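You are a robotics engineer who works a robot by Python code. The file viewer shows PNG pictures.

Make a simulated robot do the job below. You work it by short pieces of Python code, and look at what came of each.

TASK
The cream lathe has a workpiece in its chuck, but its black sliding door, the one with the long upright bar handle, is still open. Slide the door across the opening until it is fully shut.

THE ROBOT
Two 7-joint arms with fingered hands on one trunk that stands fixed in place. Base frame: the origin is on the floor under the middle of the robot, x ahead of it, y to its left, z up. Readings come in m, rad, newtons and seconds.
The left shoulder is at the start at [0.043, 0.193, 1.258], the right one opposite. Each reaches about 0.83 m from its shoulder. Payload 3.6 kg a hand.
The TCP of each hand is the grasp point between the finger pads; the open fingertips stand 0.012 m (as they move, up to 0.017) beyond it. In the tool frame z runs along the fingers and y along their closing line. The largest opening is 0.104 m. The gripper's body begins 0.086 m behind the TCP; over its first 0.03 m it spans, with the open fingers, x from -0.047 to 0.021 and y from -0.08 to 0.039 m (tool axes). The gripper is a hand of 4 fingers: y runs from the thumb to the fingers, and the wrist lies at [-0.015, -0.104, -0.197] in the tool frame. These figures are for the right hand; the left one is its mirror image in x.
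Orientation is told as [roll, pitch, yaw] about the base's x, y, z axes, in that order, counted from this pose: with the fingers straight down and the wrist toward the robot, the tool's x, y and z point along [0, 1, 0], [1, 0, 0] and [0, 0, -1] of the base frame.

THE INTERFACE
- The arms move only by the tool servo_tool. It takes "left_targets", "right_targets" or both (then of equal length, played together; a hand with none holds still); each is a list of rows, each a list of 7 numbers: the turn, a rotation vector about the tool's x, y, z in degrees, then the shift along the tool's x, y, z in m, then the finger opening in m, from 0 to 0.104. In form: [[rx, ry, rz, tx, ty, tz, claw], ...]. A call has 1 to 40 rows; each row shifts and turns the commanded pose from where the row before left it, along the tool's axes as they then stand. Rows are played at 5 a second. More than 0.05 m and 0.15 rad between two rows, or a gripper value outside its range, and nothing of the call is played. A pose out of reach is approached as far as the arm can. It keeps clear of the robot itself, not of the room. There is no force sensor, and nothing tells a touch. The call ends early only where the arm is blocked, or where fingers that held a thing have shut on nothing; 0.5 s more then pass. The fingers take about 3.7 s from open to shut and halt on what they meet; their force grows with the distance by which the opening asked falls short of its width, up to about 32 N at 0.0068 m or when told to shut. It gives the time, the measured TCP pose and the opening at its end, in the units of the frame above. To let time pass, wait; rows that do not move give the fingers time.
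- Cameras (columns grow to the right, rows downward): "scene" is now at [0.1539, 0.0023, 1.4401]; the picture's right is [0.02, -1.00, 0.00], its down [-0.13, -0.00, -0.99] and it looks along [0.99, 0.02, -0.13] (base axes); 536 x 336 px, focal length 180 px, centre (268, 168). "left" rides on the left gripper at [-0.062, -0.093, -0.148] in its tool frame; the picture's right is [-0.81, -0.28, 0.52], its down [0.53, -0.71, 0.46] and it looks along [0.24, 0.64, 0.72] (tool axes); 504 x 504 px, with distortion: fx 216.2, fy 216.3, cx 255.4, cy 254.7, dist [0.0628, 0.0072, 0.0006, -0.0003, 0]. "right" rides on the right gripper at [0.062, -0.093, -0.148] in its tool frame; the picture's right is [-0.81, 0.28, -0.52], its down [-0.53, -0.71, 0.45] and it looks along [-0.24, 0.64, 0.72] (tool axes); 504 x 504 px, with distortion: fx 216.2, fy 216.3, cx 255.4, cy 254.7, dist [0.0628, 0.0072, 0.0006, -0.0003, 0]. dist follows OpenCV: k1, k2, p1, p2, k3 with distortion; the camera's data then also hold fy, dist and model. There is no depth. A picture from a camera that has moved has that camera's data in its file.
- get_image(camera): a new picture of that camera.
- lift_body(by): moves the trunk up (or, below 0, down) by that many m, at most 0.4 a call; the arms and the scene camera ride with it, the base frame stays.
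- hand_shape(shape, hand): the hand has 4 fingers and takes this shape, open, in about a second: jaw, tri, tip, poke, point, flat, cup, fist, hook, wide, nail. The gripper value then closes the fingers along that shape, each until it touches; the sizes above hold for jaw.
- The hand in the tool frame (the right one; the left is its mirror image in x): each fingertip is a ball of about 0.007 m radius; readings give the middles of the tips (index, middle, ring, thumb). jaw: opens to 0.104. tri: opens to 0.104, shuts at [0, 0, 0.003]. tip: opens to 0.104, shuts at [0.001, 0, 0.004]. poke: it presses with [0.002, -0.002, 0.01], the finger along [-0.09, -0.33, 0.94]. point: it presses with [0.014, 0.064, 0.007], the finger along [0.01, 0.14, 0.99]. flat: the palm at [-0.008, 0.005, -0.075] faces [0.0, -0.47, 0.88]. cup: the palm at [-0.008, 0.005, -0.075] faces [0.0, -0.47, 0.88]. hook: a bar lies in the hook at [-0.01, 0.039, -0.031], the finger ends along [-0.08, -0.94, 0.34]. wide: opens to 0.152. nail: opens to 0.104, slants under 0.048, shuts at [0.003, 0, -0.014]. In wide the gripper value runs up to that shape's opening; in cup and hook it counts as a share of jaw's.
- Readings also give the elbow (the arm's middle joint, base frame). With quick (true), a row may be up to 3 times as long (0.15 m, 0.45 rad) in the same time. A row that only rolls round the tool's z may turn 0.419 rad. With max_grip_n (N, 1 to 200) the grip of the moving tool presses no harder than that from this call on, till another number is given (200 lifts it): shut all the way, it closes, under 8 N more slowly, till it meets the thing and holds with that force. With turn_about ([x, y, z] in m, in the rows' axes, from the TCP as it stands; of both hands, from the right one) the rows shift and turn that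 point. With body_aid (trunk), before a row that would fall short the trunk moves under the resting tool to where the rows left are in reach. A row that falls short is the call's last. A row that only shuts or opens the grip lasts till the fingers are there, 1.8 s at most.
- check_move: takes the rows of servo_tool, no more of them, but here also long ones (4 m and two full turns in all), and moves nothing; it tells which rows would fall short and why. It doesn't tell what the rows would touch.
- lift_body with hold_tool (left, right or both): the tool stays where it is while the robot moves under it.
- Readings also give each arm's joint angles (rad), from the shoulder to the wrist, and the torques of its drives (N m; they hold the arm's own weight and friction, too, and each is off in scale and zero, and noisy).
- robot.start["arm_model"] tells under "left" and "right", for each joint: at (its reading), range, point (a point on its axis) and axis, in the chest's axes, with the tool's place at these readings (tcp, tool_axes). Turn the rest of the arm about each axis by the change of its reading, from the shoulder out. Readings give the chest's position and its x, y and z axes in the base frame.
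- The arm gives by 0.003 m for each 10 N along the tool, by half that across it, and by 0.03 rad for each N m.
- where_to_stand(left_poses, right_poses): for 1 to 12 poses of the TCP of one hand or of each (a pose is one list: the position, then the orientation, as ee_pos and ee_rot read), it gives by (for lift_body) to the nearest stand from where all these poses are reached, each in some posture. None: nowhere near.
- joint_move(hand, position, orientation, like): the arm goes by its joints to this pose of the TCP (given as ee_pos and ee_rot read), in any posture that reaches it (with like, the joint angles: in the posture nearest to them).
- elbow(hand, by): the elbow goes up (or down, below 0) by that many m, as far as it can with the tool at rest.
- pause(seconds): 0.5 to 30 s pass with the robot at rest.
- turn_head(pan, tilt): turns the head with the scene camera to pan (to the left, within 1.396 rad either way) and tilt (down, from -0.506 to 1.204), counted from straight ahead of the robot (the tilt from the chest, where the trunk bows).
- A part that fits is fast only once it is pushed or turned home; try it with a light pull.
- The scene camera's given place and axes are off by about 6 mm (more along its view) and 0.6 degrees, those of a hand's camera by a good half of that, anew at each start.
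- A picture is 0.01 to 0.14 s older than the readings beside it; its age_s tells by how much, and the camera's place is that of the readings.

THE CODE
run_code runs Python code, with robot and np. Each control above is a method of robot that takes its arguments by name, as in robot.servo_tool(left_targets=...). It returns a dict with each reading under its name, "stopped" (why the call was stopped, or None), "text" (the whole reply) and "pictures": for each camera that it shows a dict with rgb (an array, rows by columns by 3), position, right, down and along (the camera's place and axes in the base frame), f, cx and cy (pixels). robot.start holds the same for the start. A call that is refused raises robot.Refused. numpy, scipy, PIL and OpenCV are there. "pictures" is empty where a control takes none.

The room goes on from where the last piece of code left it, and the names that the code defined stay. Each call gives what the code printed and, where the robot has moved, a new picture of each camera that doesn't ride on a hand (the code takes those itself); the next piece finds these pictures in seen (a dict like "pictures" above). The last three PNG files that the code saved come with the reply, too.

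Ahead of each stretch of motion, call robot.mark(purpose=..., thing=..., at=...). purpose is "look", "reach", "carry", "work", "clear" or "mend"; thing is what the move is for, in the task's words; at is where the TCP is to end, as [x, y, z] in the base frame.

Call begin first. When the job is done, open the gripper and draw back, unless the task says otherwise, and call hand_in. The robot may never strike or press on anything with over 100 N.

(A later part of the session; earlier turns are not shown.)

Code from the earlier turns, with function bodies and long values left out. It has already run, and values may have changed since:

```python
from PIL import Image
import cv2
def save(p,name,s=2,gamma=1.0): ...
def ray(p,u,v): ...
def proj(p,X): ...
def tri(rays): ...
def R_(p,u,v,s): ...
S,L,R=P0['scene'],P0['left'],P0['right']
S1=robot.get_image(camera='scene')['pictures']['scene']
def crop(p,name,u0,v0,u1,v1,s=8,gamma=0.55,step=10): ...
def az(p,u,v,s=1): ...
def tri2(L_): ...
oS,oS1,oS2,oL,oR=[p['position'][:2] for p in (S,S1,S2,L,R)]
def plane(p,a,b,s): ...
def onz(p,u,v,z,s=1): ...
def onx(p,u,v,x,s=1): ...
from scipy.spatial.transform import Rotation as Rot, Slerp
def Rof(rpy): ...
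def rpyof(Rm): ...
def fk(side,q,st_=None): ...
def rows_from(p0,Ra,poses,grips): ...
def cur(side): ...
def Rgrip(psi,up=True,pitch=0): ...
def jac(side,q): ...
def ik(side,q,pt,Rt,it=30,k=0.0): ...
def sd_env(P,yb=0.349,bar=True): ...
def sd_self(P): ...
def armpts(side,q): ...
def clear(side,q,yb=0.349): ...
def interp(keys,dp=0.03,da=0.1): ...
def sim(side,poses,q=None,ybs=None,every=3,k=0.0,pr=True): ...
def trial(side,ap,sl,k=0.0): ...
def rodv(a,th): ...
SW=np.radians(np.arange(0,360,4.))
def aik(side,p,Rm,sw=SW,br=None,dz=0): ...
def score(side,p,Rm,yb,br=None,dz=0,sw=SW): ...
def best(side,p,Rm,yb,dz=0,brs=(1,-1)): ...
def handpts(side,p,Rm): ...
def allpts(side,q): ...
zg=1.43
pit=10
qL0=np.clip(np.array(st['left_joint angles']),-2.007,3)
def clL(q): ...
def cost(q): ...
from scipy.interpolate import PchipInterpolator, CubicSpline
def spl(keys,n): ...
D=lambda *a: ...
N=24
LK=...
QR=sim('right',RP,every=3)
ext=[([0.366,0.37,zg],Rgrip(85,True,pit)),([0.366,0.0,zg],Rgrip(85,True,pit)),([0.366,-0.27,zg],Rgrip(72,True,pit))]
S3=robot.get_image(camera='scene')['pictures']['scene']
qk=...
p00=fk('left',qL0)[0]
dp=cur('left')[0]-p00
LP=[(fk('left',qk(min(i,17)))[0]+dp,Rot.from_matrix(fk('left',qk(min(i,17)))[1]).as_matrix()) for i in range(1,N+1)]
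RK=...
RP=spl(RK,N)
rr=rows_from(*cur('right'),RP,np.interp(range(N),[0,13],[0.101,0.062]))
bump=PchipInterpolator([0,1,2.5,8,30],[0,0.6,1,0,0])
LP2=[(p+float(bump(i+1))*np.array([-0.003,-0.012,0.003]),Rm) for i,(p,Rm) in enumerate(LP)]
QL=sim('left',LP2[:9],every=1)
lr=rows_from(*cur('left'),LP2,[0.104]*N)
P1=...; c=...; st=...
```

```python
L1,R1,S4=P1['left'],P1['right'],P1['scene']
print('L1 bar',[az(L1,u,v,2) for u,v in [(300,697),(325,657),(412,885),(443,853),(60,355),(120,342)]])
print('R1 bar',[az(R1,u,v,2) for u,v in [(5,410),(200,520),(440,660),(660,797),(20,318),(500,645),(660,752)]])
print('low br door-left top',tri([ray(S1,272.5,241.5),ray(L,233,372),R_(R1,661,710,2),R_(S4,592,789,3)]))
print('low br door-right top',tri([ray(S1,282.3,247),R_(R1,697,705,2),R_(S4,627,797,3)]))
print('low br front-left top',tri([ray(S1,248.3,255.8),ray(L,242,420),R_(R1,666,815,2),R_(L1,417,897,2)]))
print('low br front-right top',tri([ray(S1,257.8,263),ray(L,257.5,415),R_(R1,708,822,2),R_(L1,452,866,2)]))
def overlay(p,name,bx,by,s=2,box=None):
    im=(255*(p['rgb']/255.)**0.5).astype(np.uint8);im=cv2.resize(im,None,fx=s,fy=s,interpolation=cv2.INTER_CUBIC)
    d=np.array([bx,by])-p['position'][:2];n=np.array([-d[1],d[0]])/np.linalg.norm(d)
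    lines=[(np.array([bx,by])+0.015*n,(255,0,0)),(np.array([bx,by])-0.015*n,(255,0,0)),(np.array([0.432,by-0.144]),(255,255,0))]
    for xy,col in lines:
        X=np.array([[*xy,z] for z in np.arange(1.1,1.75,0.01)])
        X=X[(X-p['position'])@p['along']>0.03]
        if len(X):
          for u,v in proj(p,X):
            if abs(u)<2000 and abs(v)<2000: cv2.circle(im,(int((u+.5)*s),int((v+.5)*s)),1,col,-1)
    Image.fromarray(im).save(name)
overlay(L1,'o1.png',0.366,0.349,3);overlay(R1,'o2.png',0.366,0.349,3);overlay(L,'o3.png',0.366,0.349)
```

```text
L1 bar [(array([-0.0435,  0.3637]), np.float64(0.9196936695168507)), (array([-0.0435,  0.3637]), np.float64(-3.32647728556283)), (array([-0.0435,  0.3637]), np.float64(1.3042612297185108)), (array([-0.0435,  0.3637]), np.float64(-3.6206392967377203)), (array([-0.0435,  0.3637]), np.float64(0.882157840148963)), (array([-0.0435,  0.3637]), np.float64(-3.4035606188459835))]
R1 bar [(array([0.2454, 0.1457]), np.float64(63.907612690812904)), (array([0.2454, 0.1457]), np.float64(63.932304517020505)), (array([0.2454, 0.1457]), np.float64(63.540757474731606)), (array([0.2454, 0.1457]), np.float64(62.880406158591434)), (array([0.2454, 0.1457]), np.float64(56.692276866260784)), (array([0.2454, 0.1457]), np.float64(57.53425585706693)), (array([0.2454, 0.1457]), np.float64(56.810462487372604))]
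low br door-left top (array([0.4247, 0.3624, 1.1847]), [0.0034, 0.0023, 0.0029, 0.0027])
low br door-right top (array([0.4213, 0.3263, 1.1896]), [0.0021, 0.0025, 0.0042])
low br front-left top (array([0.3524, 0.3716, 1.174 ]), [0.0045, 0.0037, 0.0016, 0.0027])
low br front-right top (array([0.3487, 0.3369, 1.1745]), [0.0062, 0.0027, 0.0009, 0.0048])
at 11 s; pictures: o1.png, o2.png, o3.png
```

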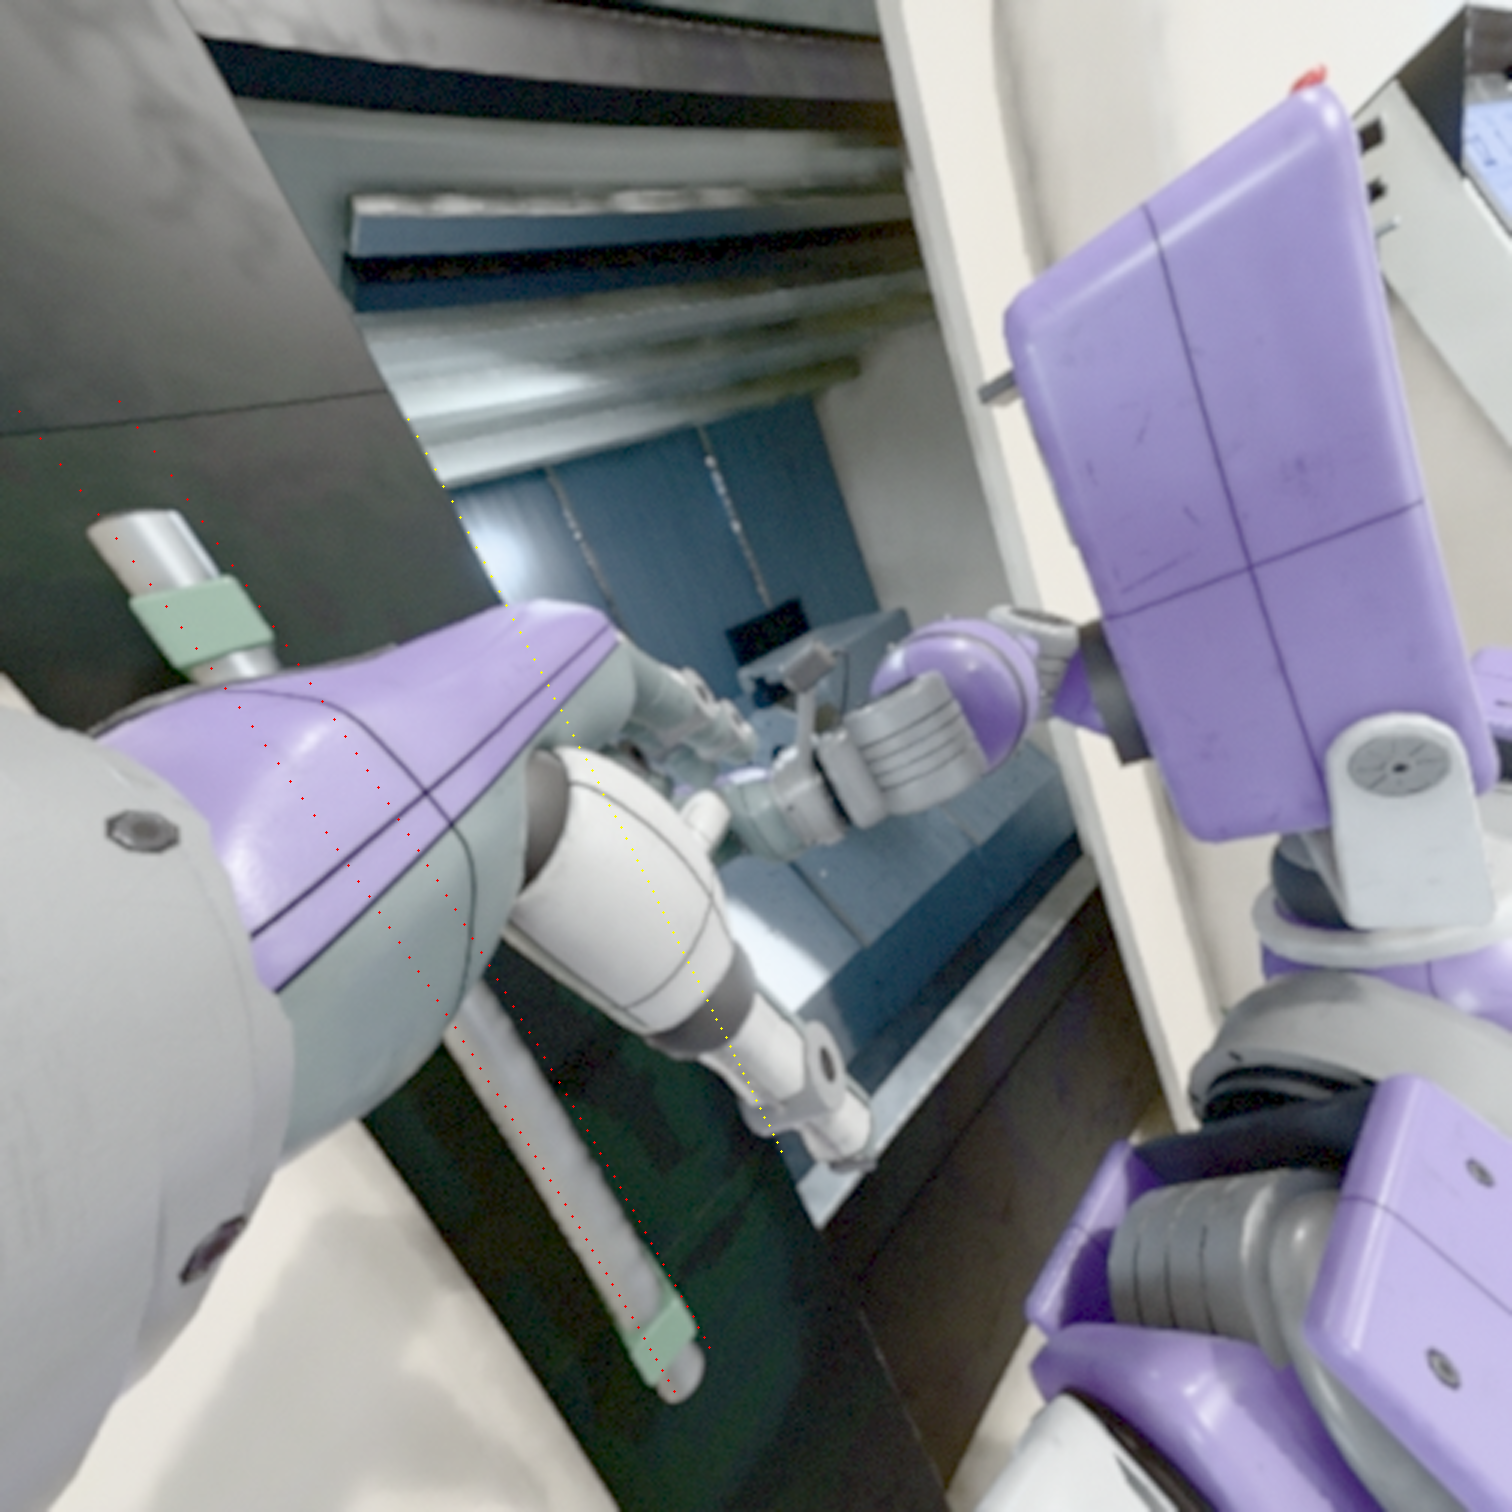

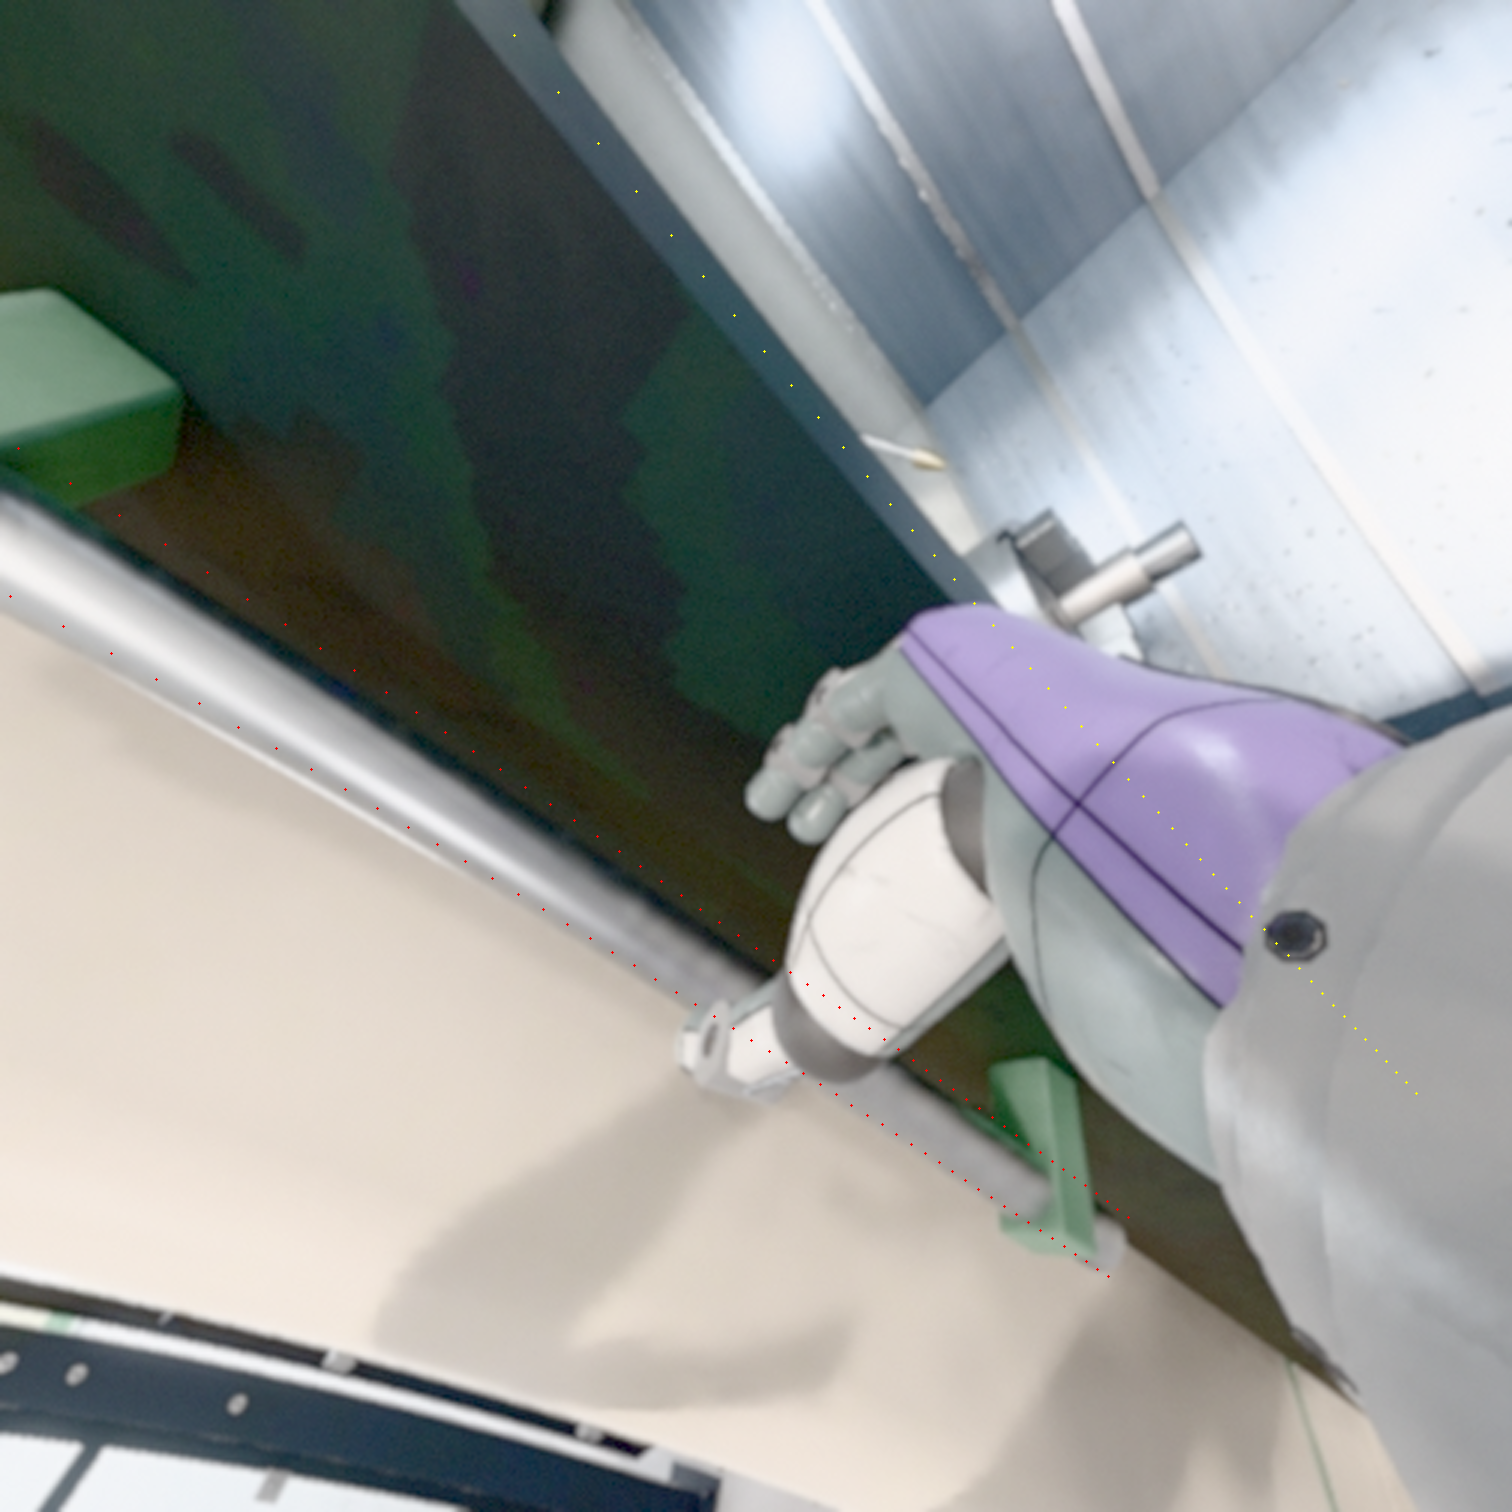

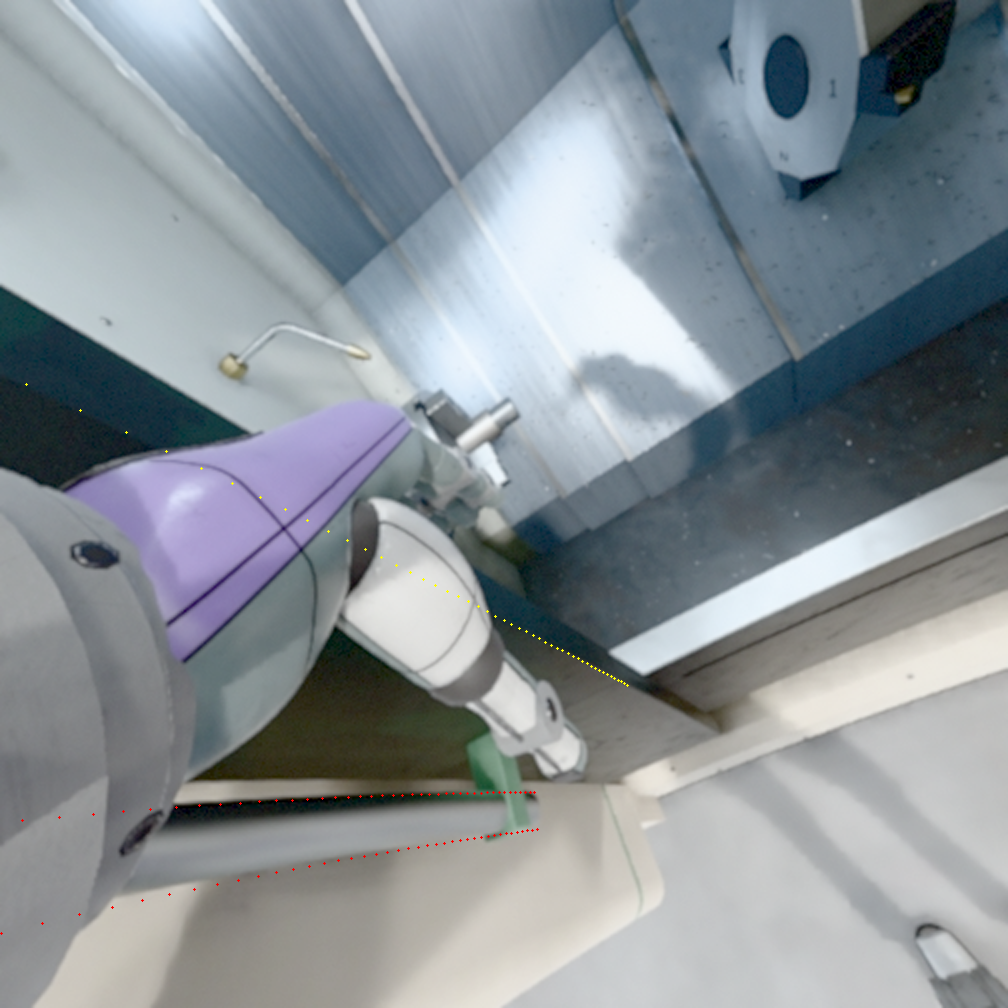

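```python
Rg=Rgrip(85,True,pit)
cmd=(np.array([0.351,0.27,1.429]),Rg)
G=np.array([0.367,0.372,1.428])
poses=[([0.357,0.292,1.429],Rg),([0.361,0.316,1.429],Rg),([0.363,0.338,1.429],Rg),([0.365,0.358,1.428],Rg),(G,Rg),(G,Rg)]
rr=rows_from(*cmd,poses,[0.058,0.055,0.055,0.052,0.046,0.0])
robot.mark(purpose='reach',thing='door handle',at=G.tolist())
st=robot.servo_tool(right_targets=rr);cmd=(G,Rg)
def show(st): print('\n'.join(l for l in st['text'].split('\n') if not l.startswith('left')),st['stopped'])
show(st);stG=st
P2={c:robot.get_image(camera=c)['pictures'][c] for c in ('scene','left','right')}
save(P2['right'],'r2.png',2,0.6);save(P2['scene'],'s2.png',2,0.6)
```

```text
t: 14.8
right_ee_pos: [0.3652, 0.3774, 1.4269]
right_ee_rot: [1.397, 0.002, -0.084]
right_grip_width: 0.0159
right_shape: jaw
right_fingertips: [[0.0059, 0.0132, 0.0021], [-0.0102, 0.0124, 0.0019], [-0.028, 0.0209, -0.0003], [0.0013, -0.0036, -0.0001]]
right_joint angles: [2.541, -0.211, -1.48, 1.543, -2.363, 0.939, -0.159]
right_joint torques: [11.78, 8.91, 6.62, -5.67, -0.86, 0.89, 0.09]
right_elbow: [0.2777, -0.1009, 1.4397]
right joints allow a turn about the tool's z of: [1.047, -0.349]
trunk travel left (down, up): [-0.483, 0.053]
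chest position: [0.0225, 0.0015, 1.2647]
chest axes: [[0.9488, -0.0004, -0.3158], [0.0, 1.0, -0.0012], [0.3158, 0.0011, 0.9488]]
head pan, tilt: [0.45, 0.101] None
at 15 s; pictures: scene, r2.png, s2.png
```

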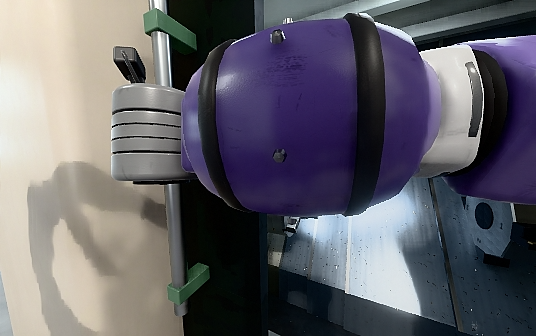

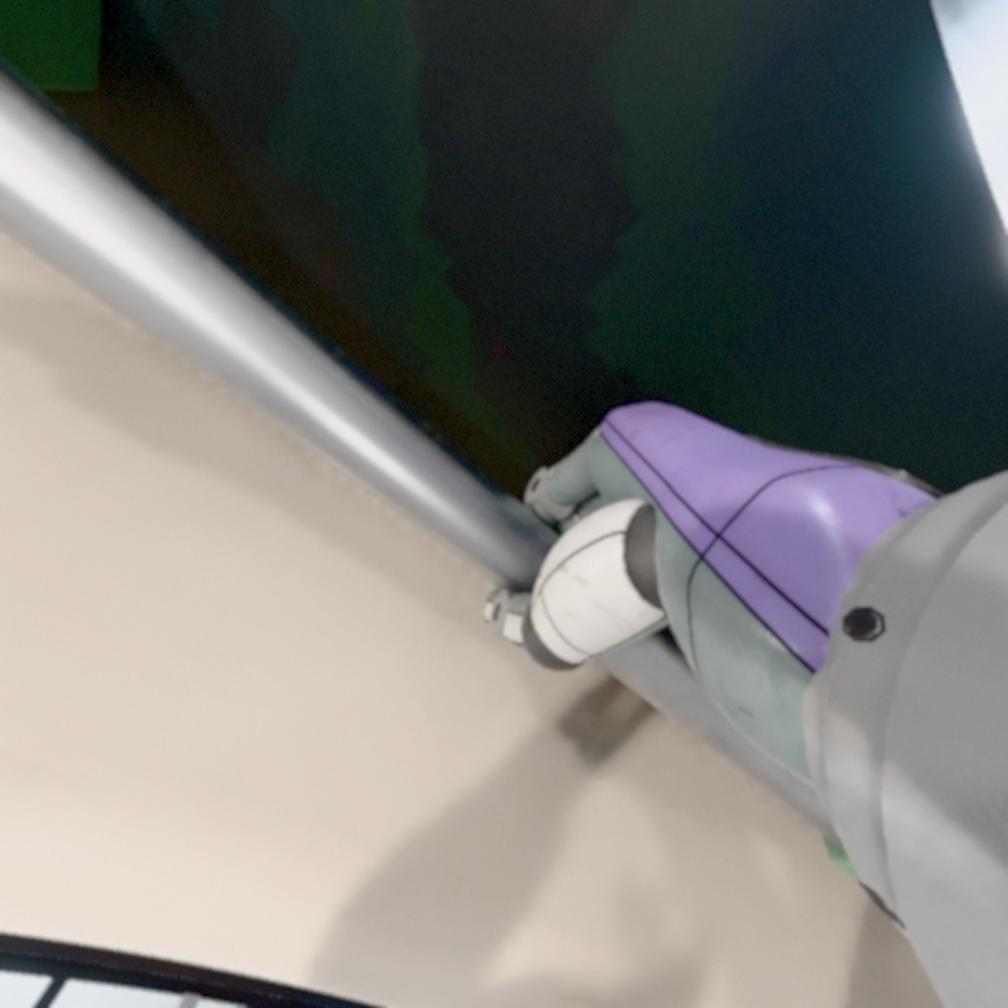

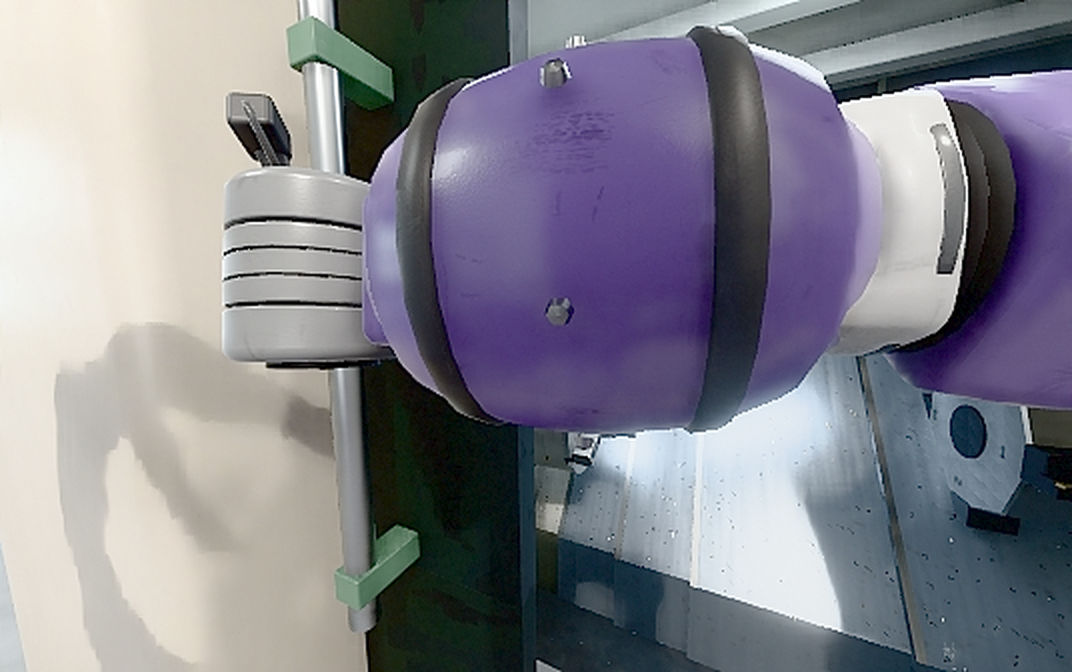

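```python
print('jamb from L1',[az(L1,u,v,2) for u,v in [(587,10),(640,230),(775,725),(603,10),(790,720),(665,50),(690,170)]])
print(tri2([(L1['position'][:2],az(L1,640,230,2)[1]),(oR,-75.2)]))
n=28;dist=0.51
v=np.minimum(1,np.minimum((np.arange(n)+0.6)/5,(n-np.arange(n)-0.4)/5));s=np.cumsum(v)/v.sum()*dist
poses=[(G+[min(0.002,d*0.04),-d,0],Rg) for d in s]
print(np.diff(s).max())
sim('right',poses+interp([poses[-1],(G+[0,-0.65,0],Rg)]),ybs=[0.354-d for d in s]+[-0.2]*6,every=3)
rr=rows_from(*cmd,poses,[0.0]*n)
c=robot.check_move(right_targets=rows_from(*cmd,poses+[(G+[0,-0.65,0],Rg)],[0.0]*(n+1)));print(c['text'])
if c['text'].startswith('every row'):
    robot.mark(purpose='work',thing='sliding door',at=poses[-1][0].tolist())
    st=robot.servo_tool(right_targets=rr);cmd=poses[-1];print(cmd[0]);show(st)
    P3={c:robot.get_image(camera=c)['pictures'][c] for c in ('scene','left','right')}
    for c in P3: save(P3[c],c+'3.png',2,0.6)
```

```text
jamb from L1 [(array([-0.0435,  0.3637]), np.float64(-57.574579539449005)), (array([-0.0435,  0.3637]), np.float64(-57.79409062946898)), (array([-0.0435,  0.3637]), np.float64(-57.491163887481754)), (array([-0.0435,  0.3637]), np.float64(-58.839728149372256)), (array([-0.0435,  0.3637]), np.float64(-59.57047155207679)), (array([-0.0435,  0.3637]), np.float64(-63.01403127205896)), (array([-0.0435,  0.3637]), np.float64(-63.2575440762601))]
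(array([ 0.4206, -0.3731,  0.    ]), [0.0, 0.0])
0.021982758620689713
0 [0.37 0.37 1.43] q [ 2.54 -0.19 -1.48  1.57 -2.37  0.94 -0.16] el [ 0.28 -0.1   1.44] wr [0.25 0.18 1.45] e0.000 bar 0.056 chest 0.028
3 [0.37 0.34 1.43] q [ 2.53 -0.08 -1.48  1.7  -2.37  0.96 -0.14] el [ 0.29 -0.14  1.45] wr [0.25 0.15 1.45] e0.000 bar 0.055 chest 0.04
6 [0.37 0.27 1.43] q [ 2.52  0.13 -1.47  1.92 -2.36  0.97 -0.13] el [ 0.29 -0.2   1.45] wr [0.25 0.08 1.45] e0.000 bar 0.055 head 0.042
9 [0.37 0.2  1.43] q [ 2.52  0.34 -1.46  2.1  -2.33  0.95 -0.16] el [ 0.29 -0.27  1.44] wr [0.25 0.02 1.45] e0.000 bar 0.055 head 0.038
12 [0.37 0.14 1.43] q [ 2.52  0.57 -1.45  2.24 -2.25  0.89 -0.24] el [ 0.26 -0.34  1.42] wr [ 0.25 -0.05  1.45] e0.000 bar 0.055 head 0.038
15 [0.37 0.07 1.43] q [ 2.53  0.82 -1.46  2.33 -2.13  0.78 -0.39] el [ 0.23 -0.4   1.4 ] wr [ 0.25 -0.11  1.45] e0.000 bar 0.055 head 0.052
18 [0.37 0.01 1.43] q [ 2.56  1.07 -1.49  2.37 -1.9   0.66 -0.65] el [ 0.18 -0.45  1.37] wr [ 0.25 -0.18  1.45] e0.000 bar 0.055 head 0.089
21 [ 0.37 -0.06  1.43] q [ 2.57  1.29 -1.5   2.35 -1.56  0.6  -1.05] el [ 0.13 -0.48  1.33] wr [ 0.25 -0.25  1.45] e0.000 bar 0.055 head 0.135
24 [ 0.37 -0.12  1.43] q [ 2.55  1.46 -1.48  2.29 -1.24  0.64 -1.44] el [ 0.09 -0.5   1.3 ] wr [ 0.25 -0.3   1.45] e0.000 bar 0.055 chest 0.149
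27 [ 0.37 -0.14  1.43] q [ 2.54  1.51 -1.47  2.26 -1.14  0.66 -1.57] el [ 0.08 -0.5   1.29] wr [ 0.25 -0.32  1.45] e0.000 bar 0.055 chest 0.15
30 [ 0.37 -0.22  1.43] q [ 2.53  1.65 -1.47  2.08 -0.83  0.83 -1.97] el [ 0.04 -0.5   1.26] wr [ 0.25 -0.41  1.45] e0.000 jamb 0.049 chest 0.151
32 [ 0.37 -0.28  1.43] q [ 2.54  1.69 -1.48  1.93 -0.72  0.97 -2.15] el [ 0.03 -0.5   1.26] wr [ 0.25 -0.46  1.45] e0.000 Rh 0.006 chest 0.151
every row is in reach
right fingertips at the last pose, as now bent (base frame): [[0.381, -0.275, 1.436], [0.38, -0.278, 1.418], [0.388, -0.284, 1.402], [0.363, -0.277, 1.43]]
[ 0.369 -0.138  1.428]
t: 20.7
right_ee_pos: [0.3663, -0.1284, 1.4302]
right_ee_rot: [1.395, -0.006, -0.08]
right_grip_width: 0.0133
right_shape: jaw
right_fingertips: [[0.0049, 0.0124, 0.0019], [-0.0115, 0.0112, 0.002], [-0.0285, 0.019, -0.0003], [-0.0002, -0.0051, 0.0009]]
right_joint angles: [2.489, 1.491, -1.422, 2.272, -1.164, 0.653, -1.534]
right_joint torques: [5.38, -0.78, 5.74, -9.41, -1.51, -0.47, 0.25]
right_elbow: [0.0821, -0.5, 1.2924]
right joints allow a turn about the tool's z of: [5.411, -0.349]
trunk travel left (down, up): [-0.483, 0.053]
chest position: [0.0222, 0.0031, 1.2647]
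chest axes: [[0.9498, -0.0006, -0.3128], [0.0, 1.0, -0.0019], [0.3128, 0.0018, 0.9498]]
head pan, tilt: [0.45, 0.101] None
at 21 s; pictures: scene, scene3.png, left3.png, right3.png
```

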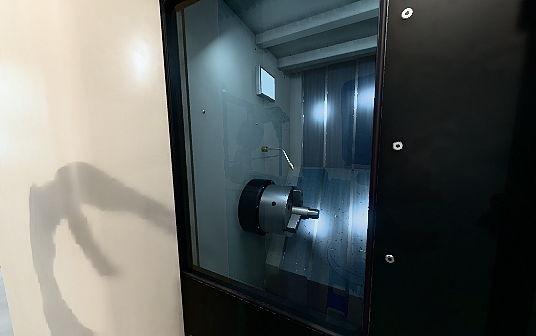

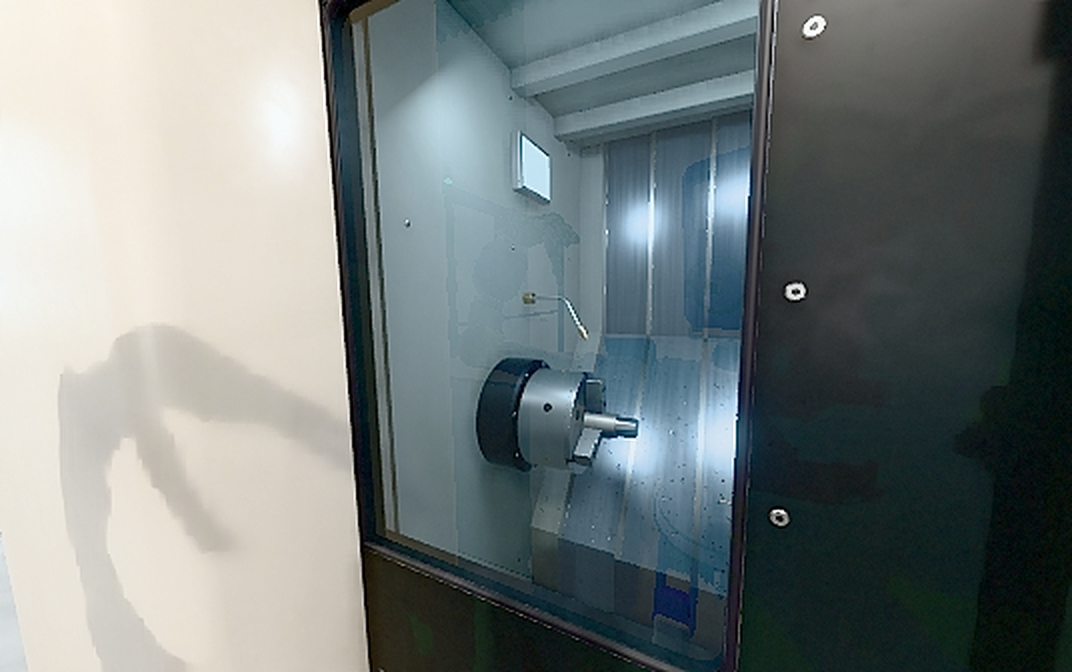

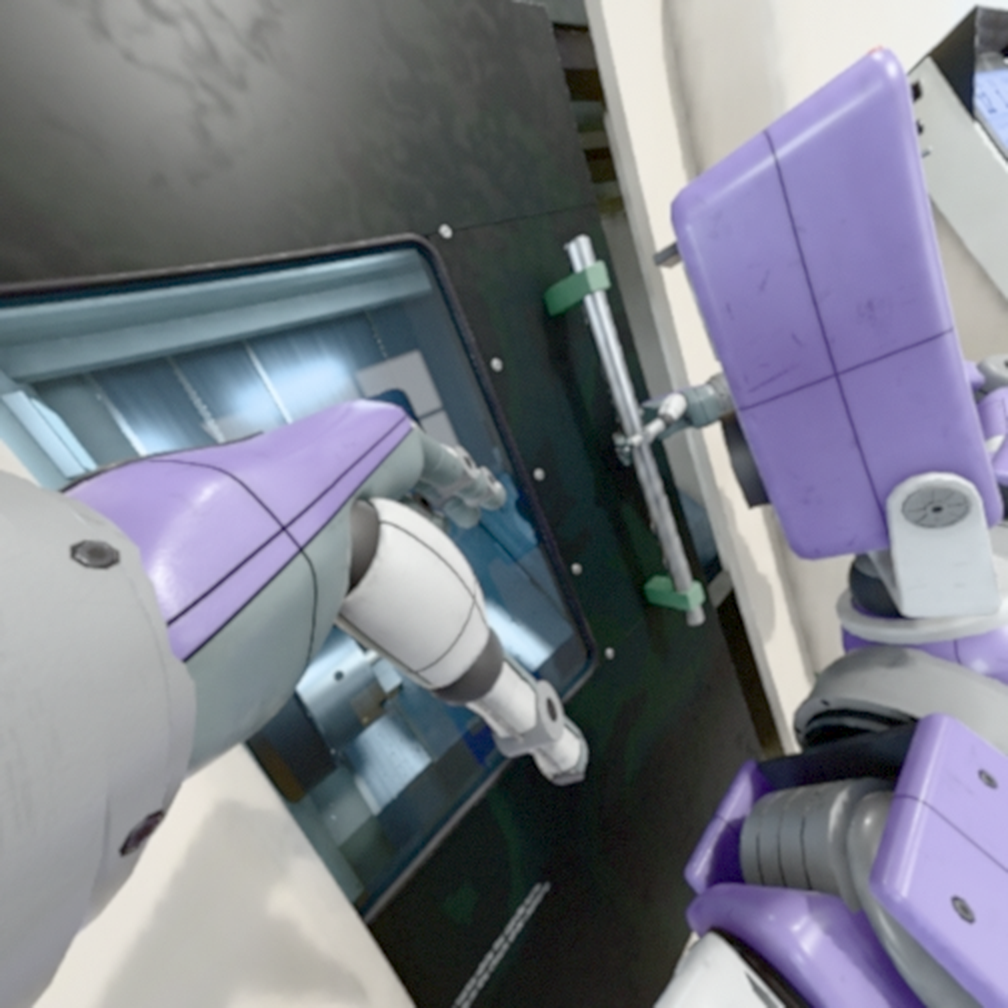

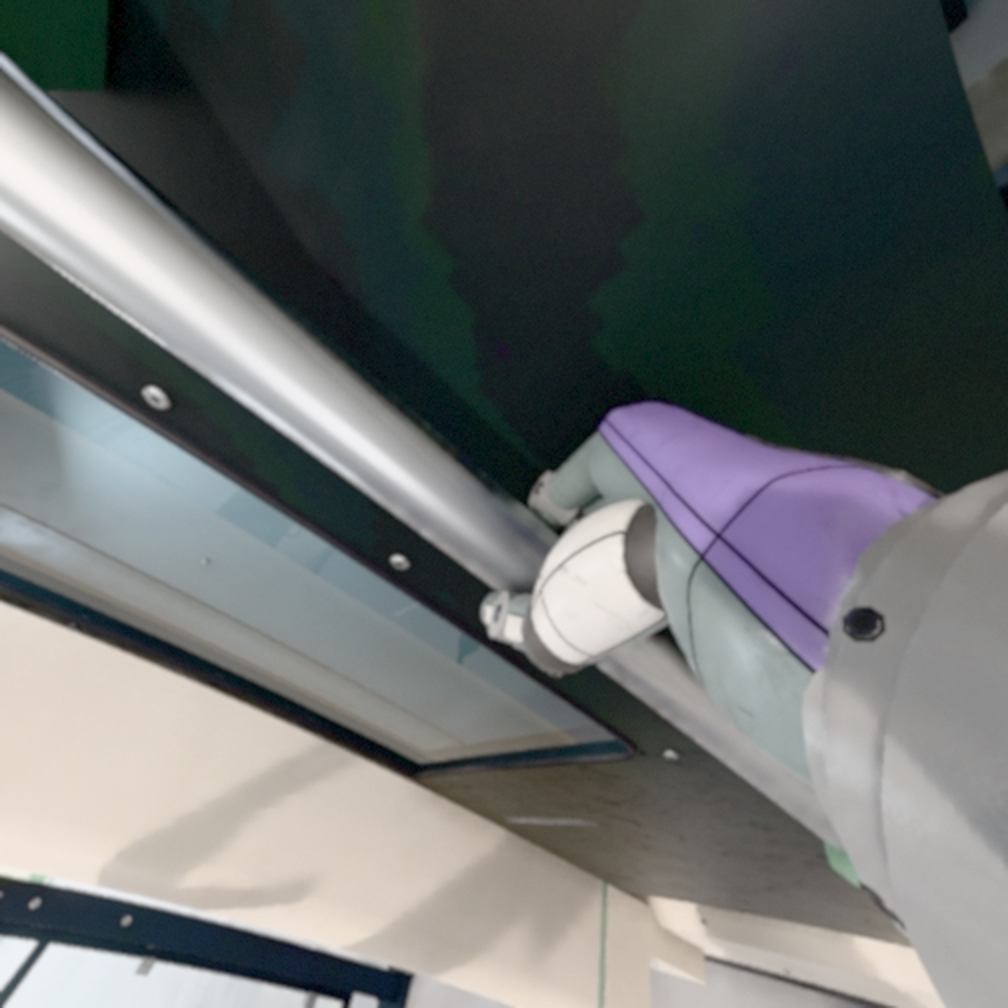

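```python
st3=st
robot.mark(purpose='look',thing='gap between door and jamb',at=cmd[0].tolist())
st=robot.turn_head(pan=-0.55,tilt=0.3);show(st)
S5=robot.get_image(camera='scene')['pictures']['scene'];save(S5,'s5.png',3,0.55)
crop(P3['left'],'c1.png',250,0,420,200,6,0.5)
crop(P3['left'],'c2.png',290,200,420,400,6,0.5)
# rough gravity model from free readings, then force estimate
def gmat(side,s_):
    p,Rm,pts,axs=fk(side,s_[side+'_joint angles'],s_)
    ms=[((pts[1]+pts[3])/2,3),(pts[3]*0.4+pts[5]*0.6,5),(pts[5]*0.55+p*0.45,7)]
    return np.array([[axs[j]@np.cross(c-pts[j],[0,0,9.81]) if j<k else 0 for c,k in ms] for j in range(7)])
A=np.vstack([gmat('left',robot.start),gmat('right',robot.start),gmat('left',st)]);b=np.r_[robot.start['left_joint torques'],robot.start['right_joint torques'],st['left_joint torques']]
from scipy.optimize import nnls
mm=nnls(A,b)[0];print(mm,(A@mm-b).round(1))
def force(s_):
    tau=np.array(s_['right_joint torques'])-gmat('right',s_)@mm
    p,Rm,pts,axs=fk('right',s_['right_joint angles'],s_);J=np.vstack([np.cross(axs,p-pts).T,axs.T])
    w=np.array([1,1,1,1,3,3,3]);M=np.vstack([J.T*w[:,None],np.c_[np.zeros((3,3)),np.eye(3)*0.7]])
    return np.linalg.lstsq(M,np.r_[tau*w,0,0,0],rcond=None)[0].round(1)
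print(force(robot.start),force(stG),force(st3),force(st))
```

```text
t: 22.3
right_ee_pos: [0.3663, -0.1285, 1.4302]
right_ee_rot: [1.395, -0.006, -0.08]
right_grip_width: 0.0133
right_shape: jaw
right_fingertips: [[0.0049, 0.0124, 0.0019], [-0.0115, 0.0112, 0.002], [-0.0285, 0.019, -0.0003], [-0.0002, -0.0051, 0.0009]]
right_joint angles: [2.489, 1.491, -1.422, 2.274, -1.164, 0.653, -1.532]
right_joint torques: [6.15, -0.99, 4.87, -9.79, -1.69, -0.45, 0.29]
right_elbow: [0.0821, -0.5, 1.2924]
trunk travel left (down, up): [-0.483, 0.053]
chest position: [0.0224, 0.003, 1.2647]
chest axes: [[0.9498, -0.0006, -0.3128], [0.0, 1.0, -0.0019], [0.3128, 0.0018, 0.9498]]
head pan, tilt: [-0.548, 0.298] None
[4.5472 1.229  1.4622] [ 0.3  0.1 -0.1 -0.9  0.1  0.   0.  -0.5  0.5 -0.6  1.1  0.1 -0.  -0.1
  0.  -0.5 -0.3 -0.9 -0.1  0.3  0.1]
[ 1.7  0.2  4.5 -0.1  0.8 -0.1] [ 1.3 -1.5  1.7 -0.5  0.1 -0.5] [  5.5 -13.6   2.5  -0.8   0.4  -0.2] [  7.  -12.8   3.4  -1.    0.5  -0.3]
at 22 s; pictures: scene, s5.png, c1.png, c2.png
```

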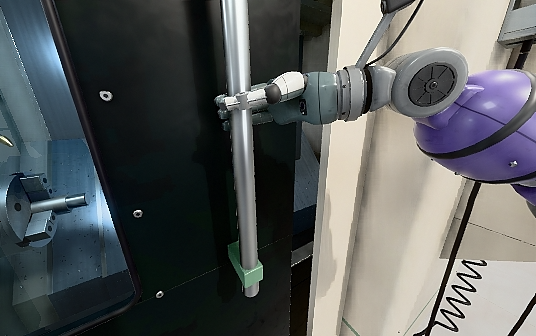

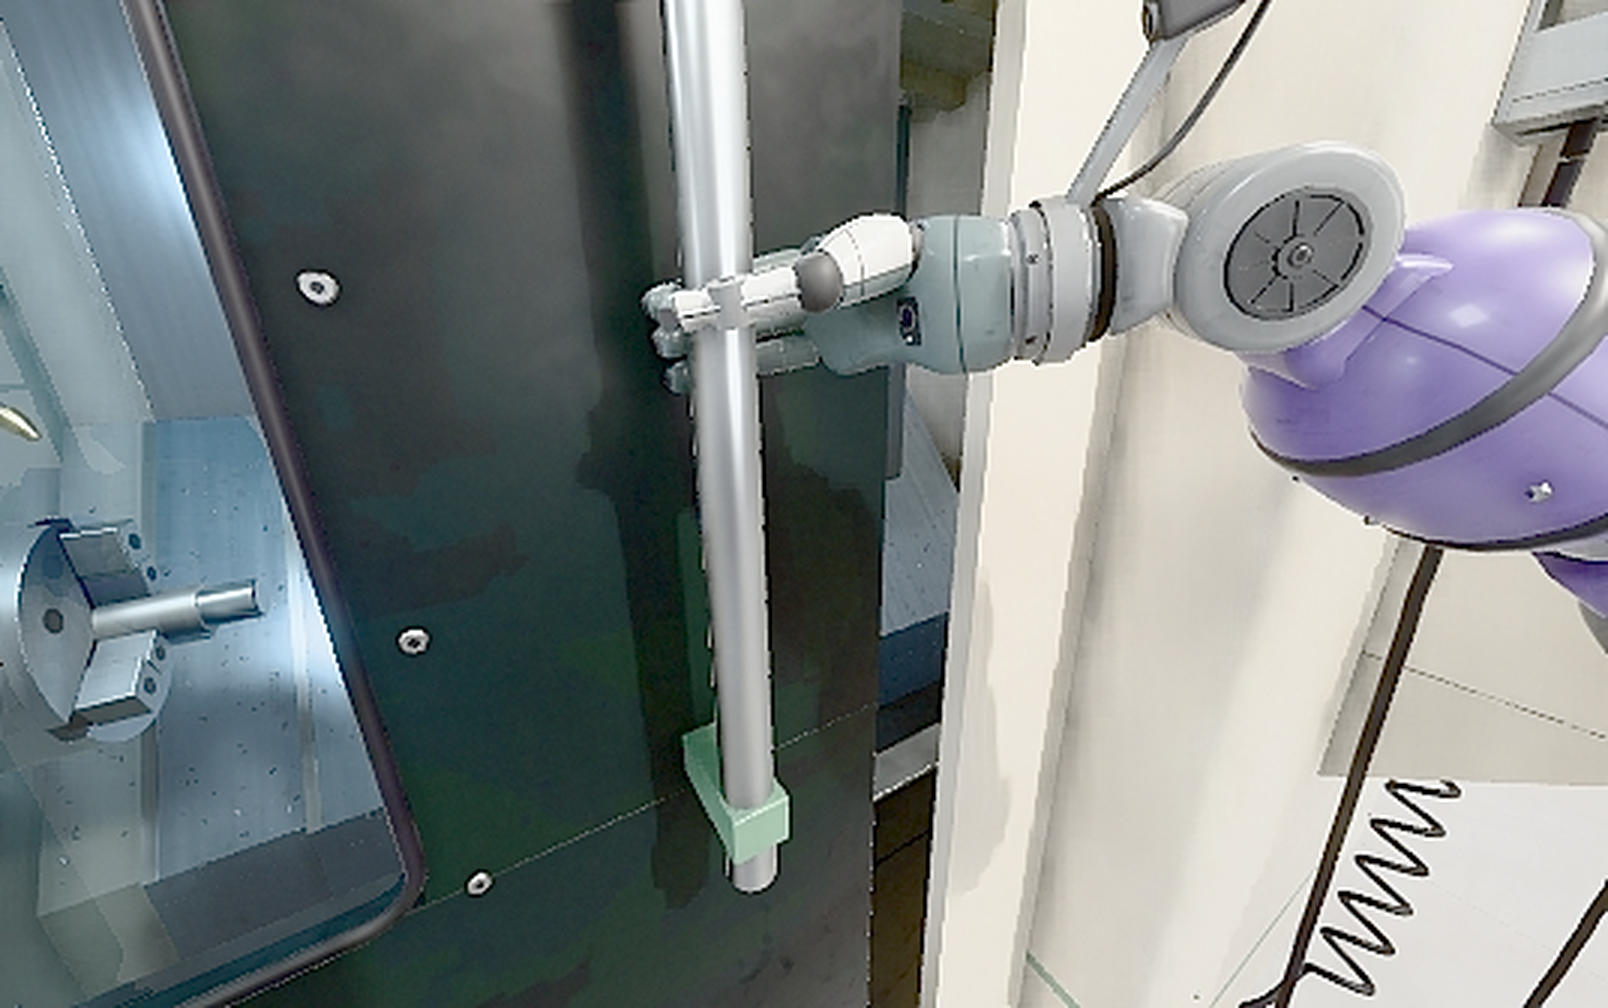

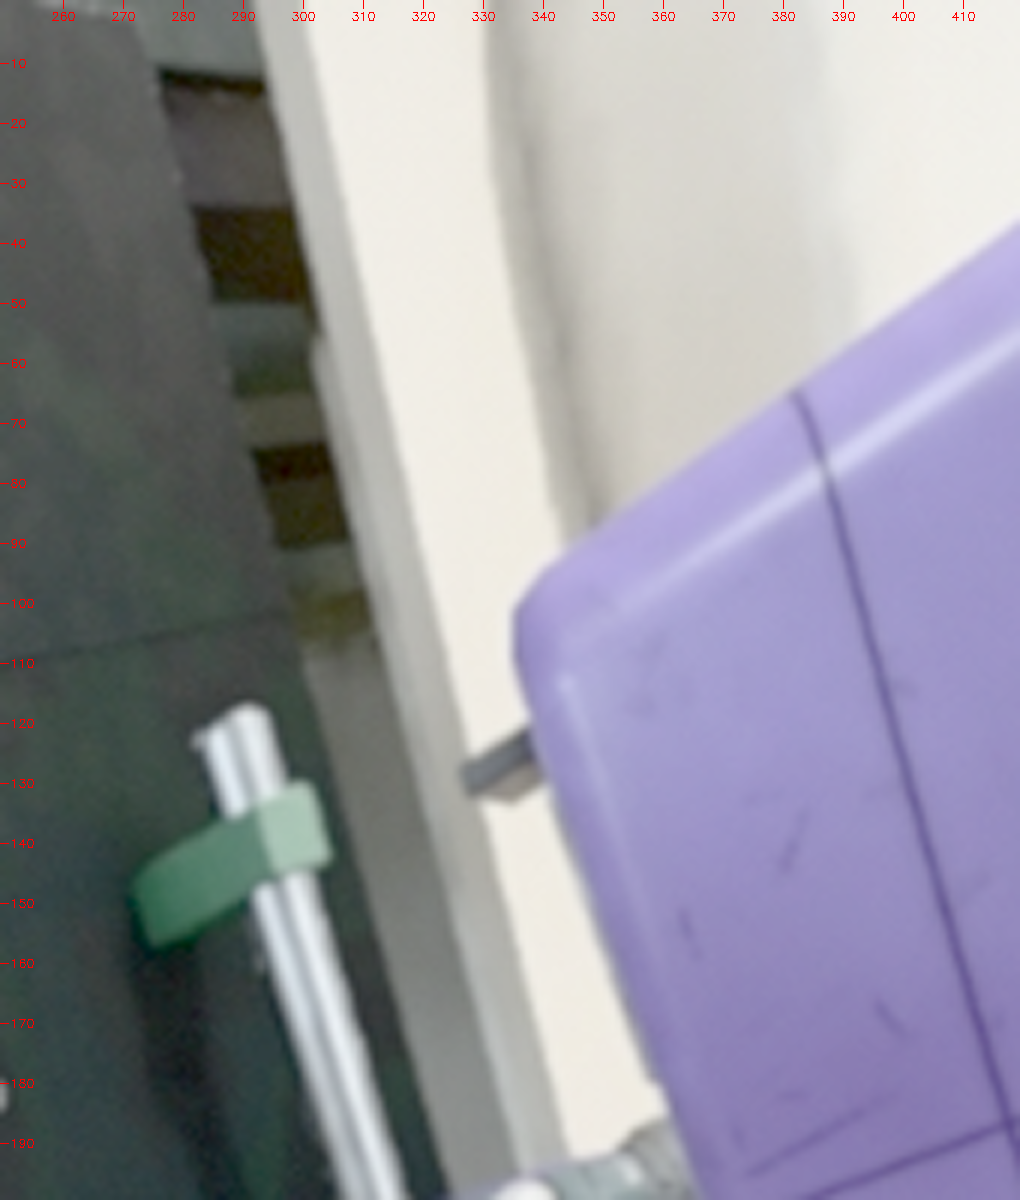

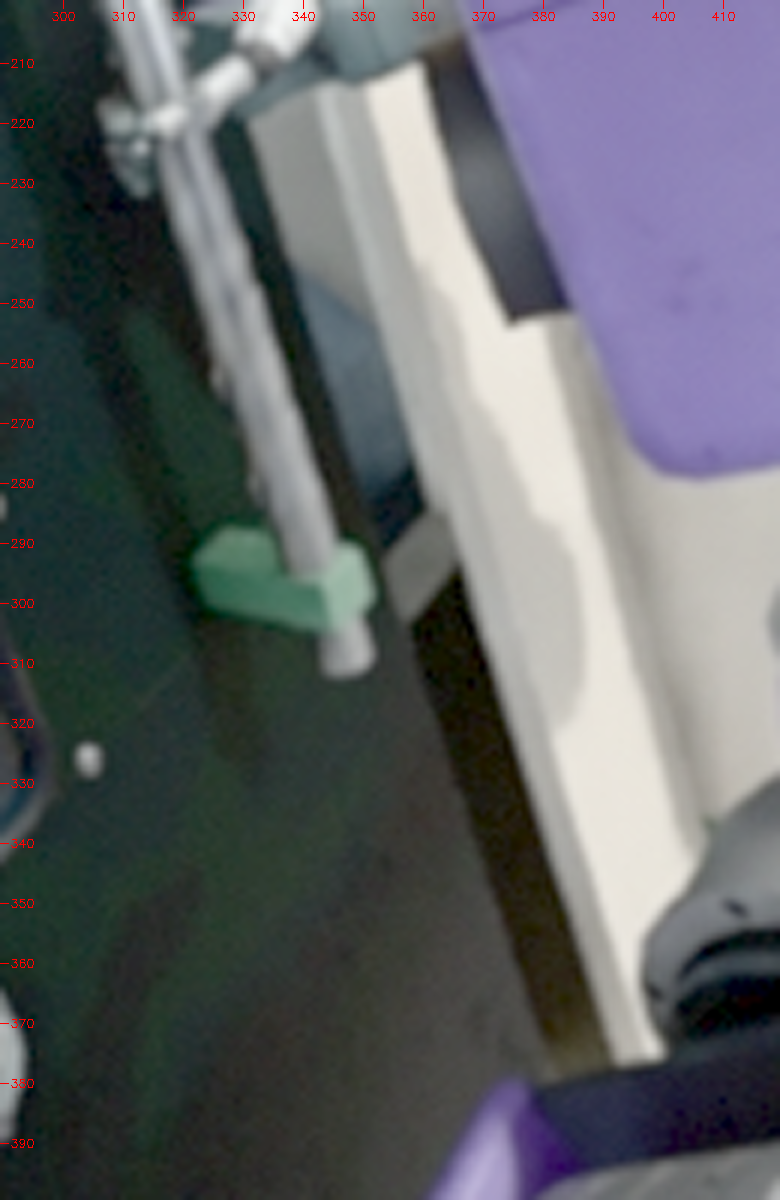

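```python
print('edge',onx(S5,885,500,0.43,3),onx(P3['left'],298,101,0.43),'jamb',onx(S5,958,500,0.42,3))
def pull(steps):
    global st,cmd
    y0=st['right_ee_pos'][1]
    poses=[(cmd[0]+[0,-d,0],cmd[1]) for d in np.cumsum(steps)]
    st=robot.servo_tool(right_targets=rows_from(*cmd,poses,[0.0]*len(poses)));cmd=poses[-1]
    y=st['right_ee_pos'][1]
    print('cmd %.4f y %.4f moved %.4f lag %.4f'%(cmd[0][1],y,y0-y,y-cmd[0][1]),st['right_ee_pos'],force(st),st['right_grip_width'],st['stopped'])
    return y0-y,y-cmd[0][1]
robot.mark(purpose='work',thing='sliding door',at=[0.367,-0.22,1.428])
m,lag=pull([0.006,0.011,0.014,0.014,0.012,0.009,0.007])
lag0=0.0096
while lag<lag0+0.004 and st['stopped'] is None and cmd[0][1]>-0.255:
    m,lag=pull([0.006,0.006])
show(st)
P4={c:robot.get_image(camera=c)['pictures'][c] for c in ('scene','left','right')}
for c in P4: save(P4[c],c+'4.png',3 if c=='scene' else 2,0.6)
```

```text
edge [ 0.43   -0.2958  1.3132] [ 0.43   -0.2935  1.7587] jamb [ 0.42   -0.361   1.3057]
cmd -0.2110 y -0.2025 moved 0.0740 lag 0.0085 [0.3655, -0.2025, 1.4296] [  3.4 -14.    5.6  -1.1   0.5  -0. ] 0.0132 None
cmd -0.2230 y -0.2156 moved 0.0131 lag 0.0074 [0.3663, -0.2156, 1.4299] [  3.2 -12.4   5.3  -1.1   0.5   0.1] 0.0132 None
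cmd -0.2350 y -0.2262 moved 0.0106 lag 0.0088 [0.3664, -0.2262, 1.4292] [  2.8 -12.7   5.   -1.1   0.5   0.1] 0.0132 None
cmd -0.2470 y -0.2384 moved 0.0122 lag 0.0086 [0.3656, -0.2384, 1.4285] [  3.  -13.3   4.2  -0.9   0.4  -0. ] 0.0133 None
cmd -0.2590 y -0.2497 moved 0.0113 lag 0.0093 [0.3661, -0.2497, 1.429] [  2.1 -14.    5.5  -1.1   0.5   0.1] 0.0132 None
t: 27.4
right_ee_pos: [0.3661, -0.2497, 1.429]
right_ee_rot: [1.394, -0.001, -0.078]
right_grip_width: 0.0132
right_shape: jaw
right_fingertips: [[0.0039, 0.0128, 0.0025], [-0.0115, 0.0112, 0.002], [-0.0285, 0.0185, 0.0002], [-0.0001, -0.0043, -0.0012]]
right_joint angles: [2.431, 1.676, -1.382, 2.005, -0.742, 0.899, -2.086]
right_joint torques: [6.23, -2.61, 7.21, -7.73, -0.87, -1.88, 0.21]
right_elbow: [0.0371, -0.5088, 1.2612]
right joints allow a turn about the tool's z of: [1.92, -0.524]
trunk travel left (down, up): [-0.483, 0.053]
chest position: [0.0227, 0.0004, 1.2656]
chest axes: [[0.9496, -0.0004, -0.3134], [0.0, 1.0, -0.0013], [0.3134, 0.0012, 0.9496]]
head pan, tilt: [-0.548, 0.298] None
at 27 s; pictures: scene, scene4.png, left4.png, right4.png
```

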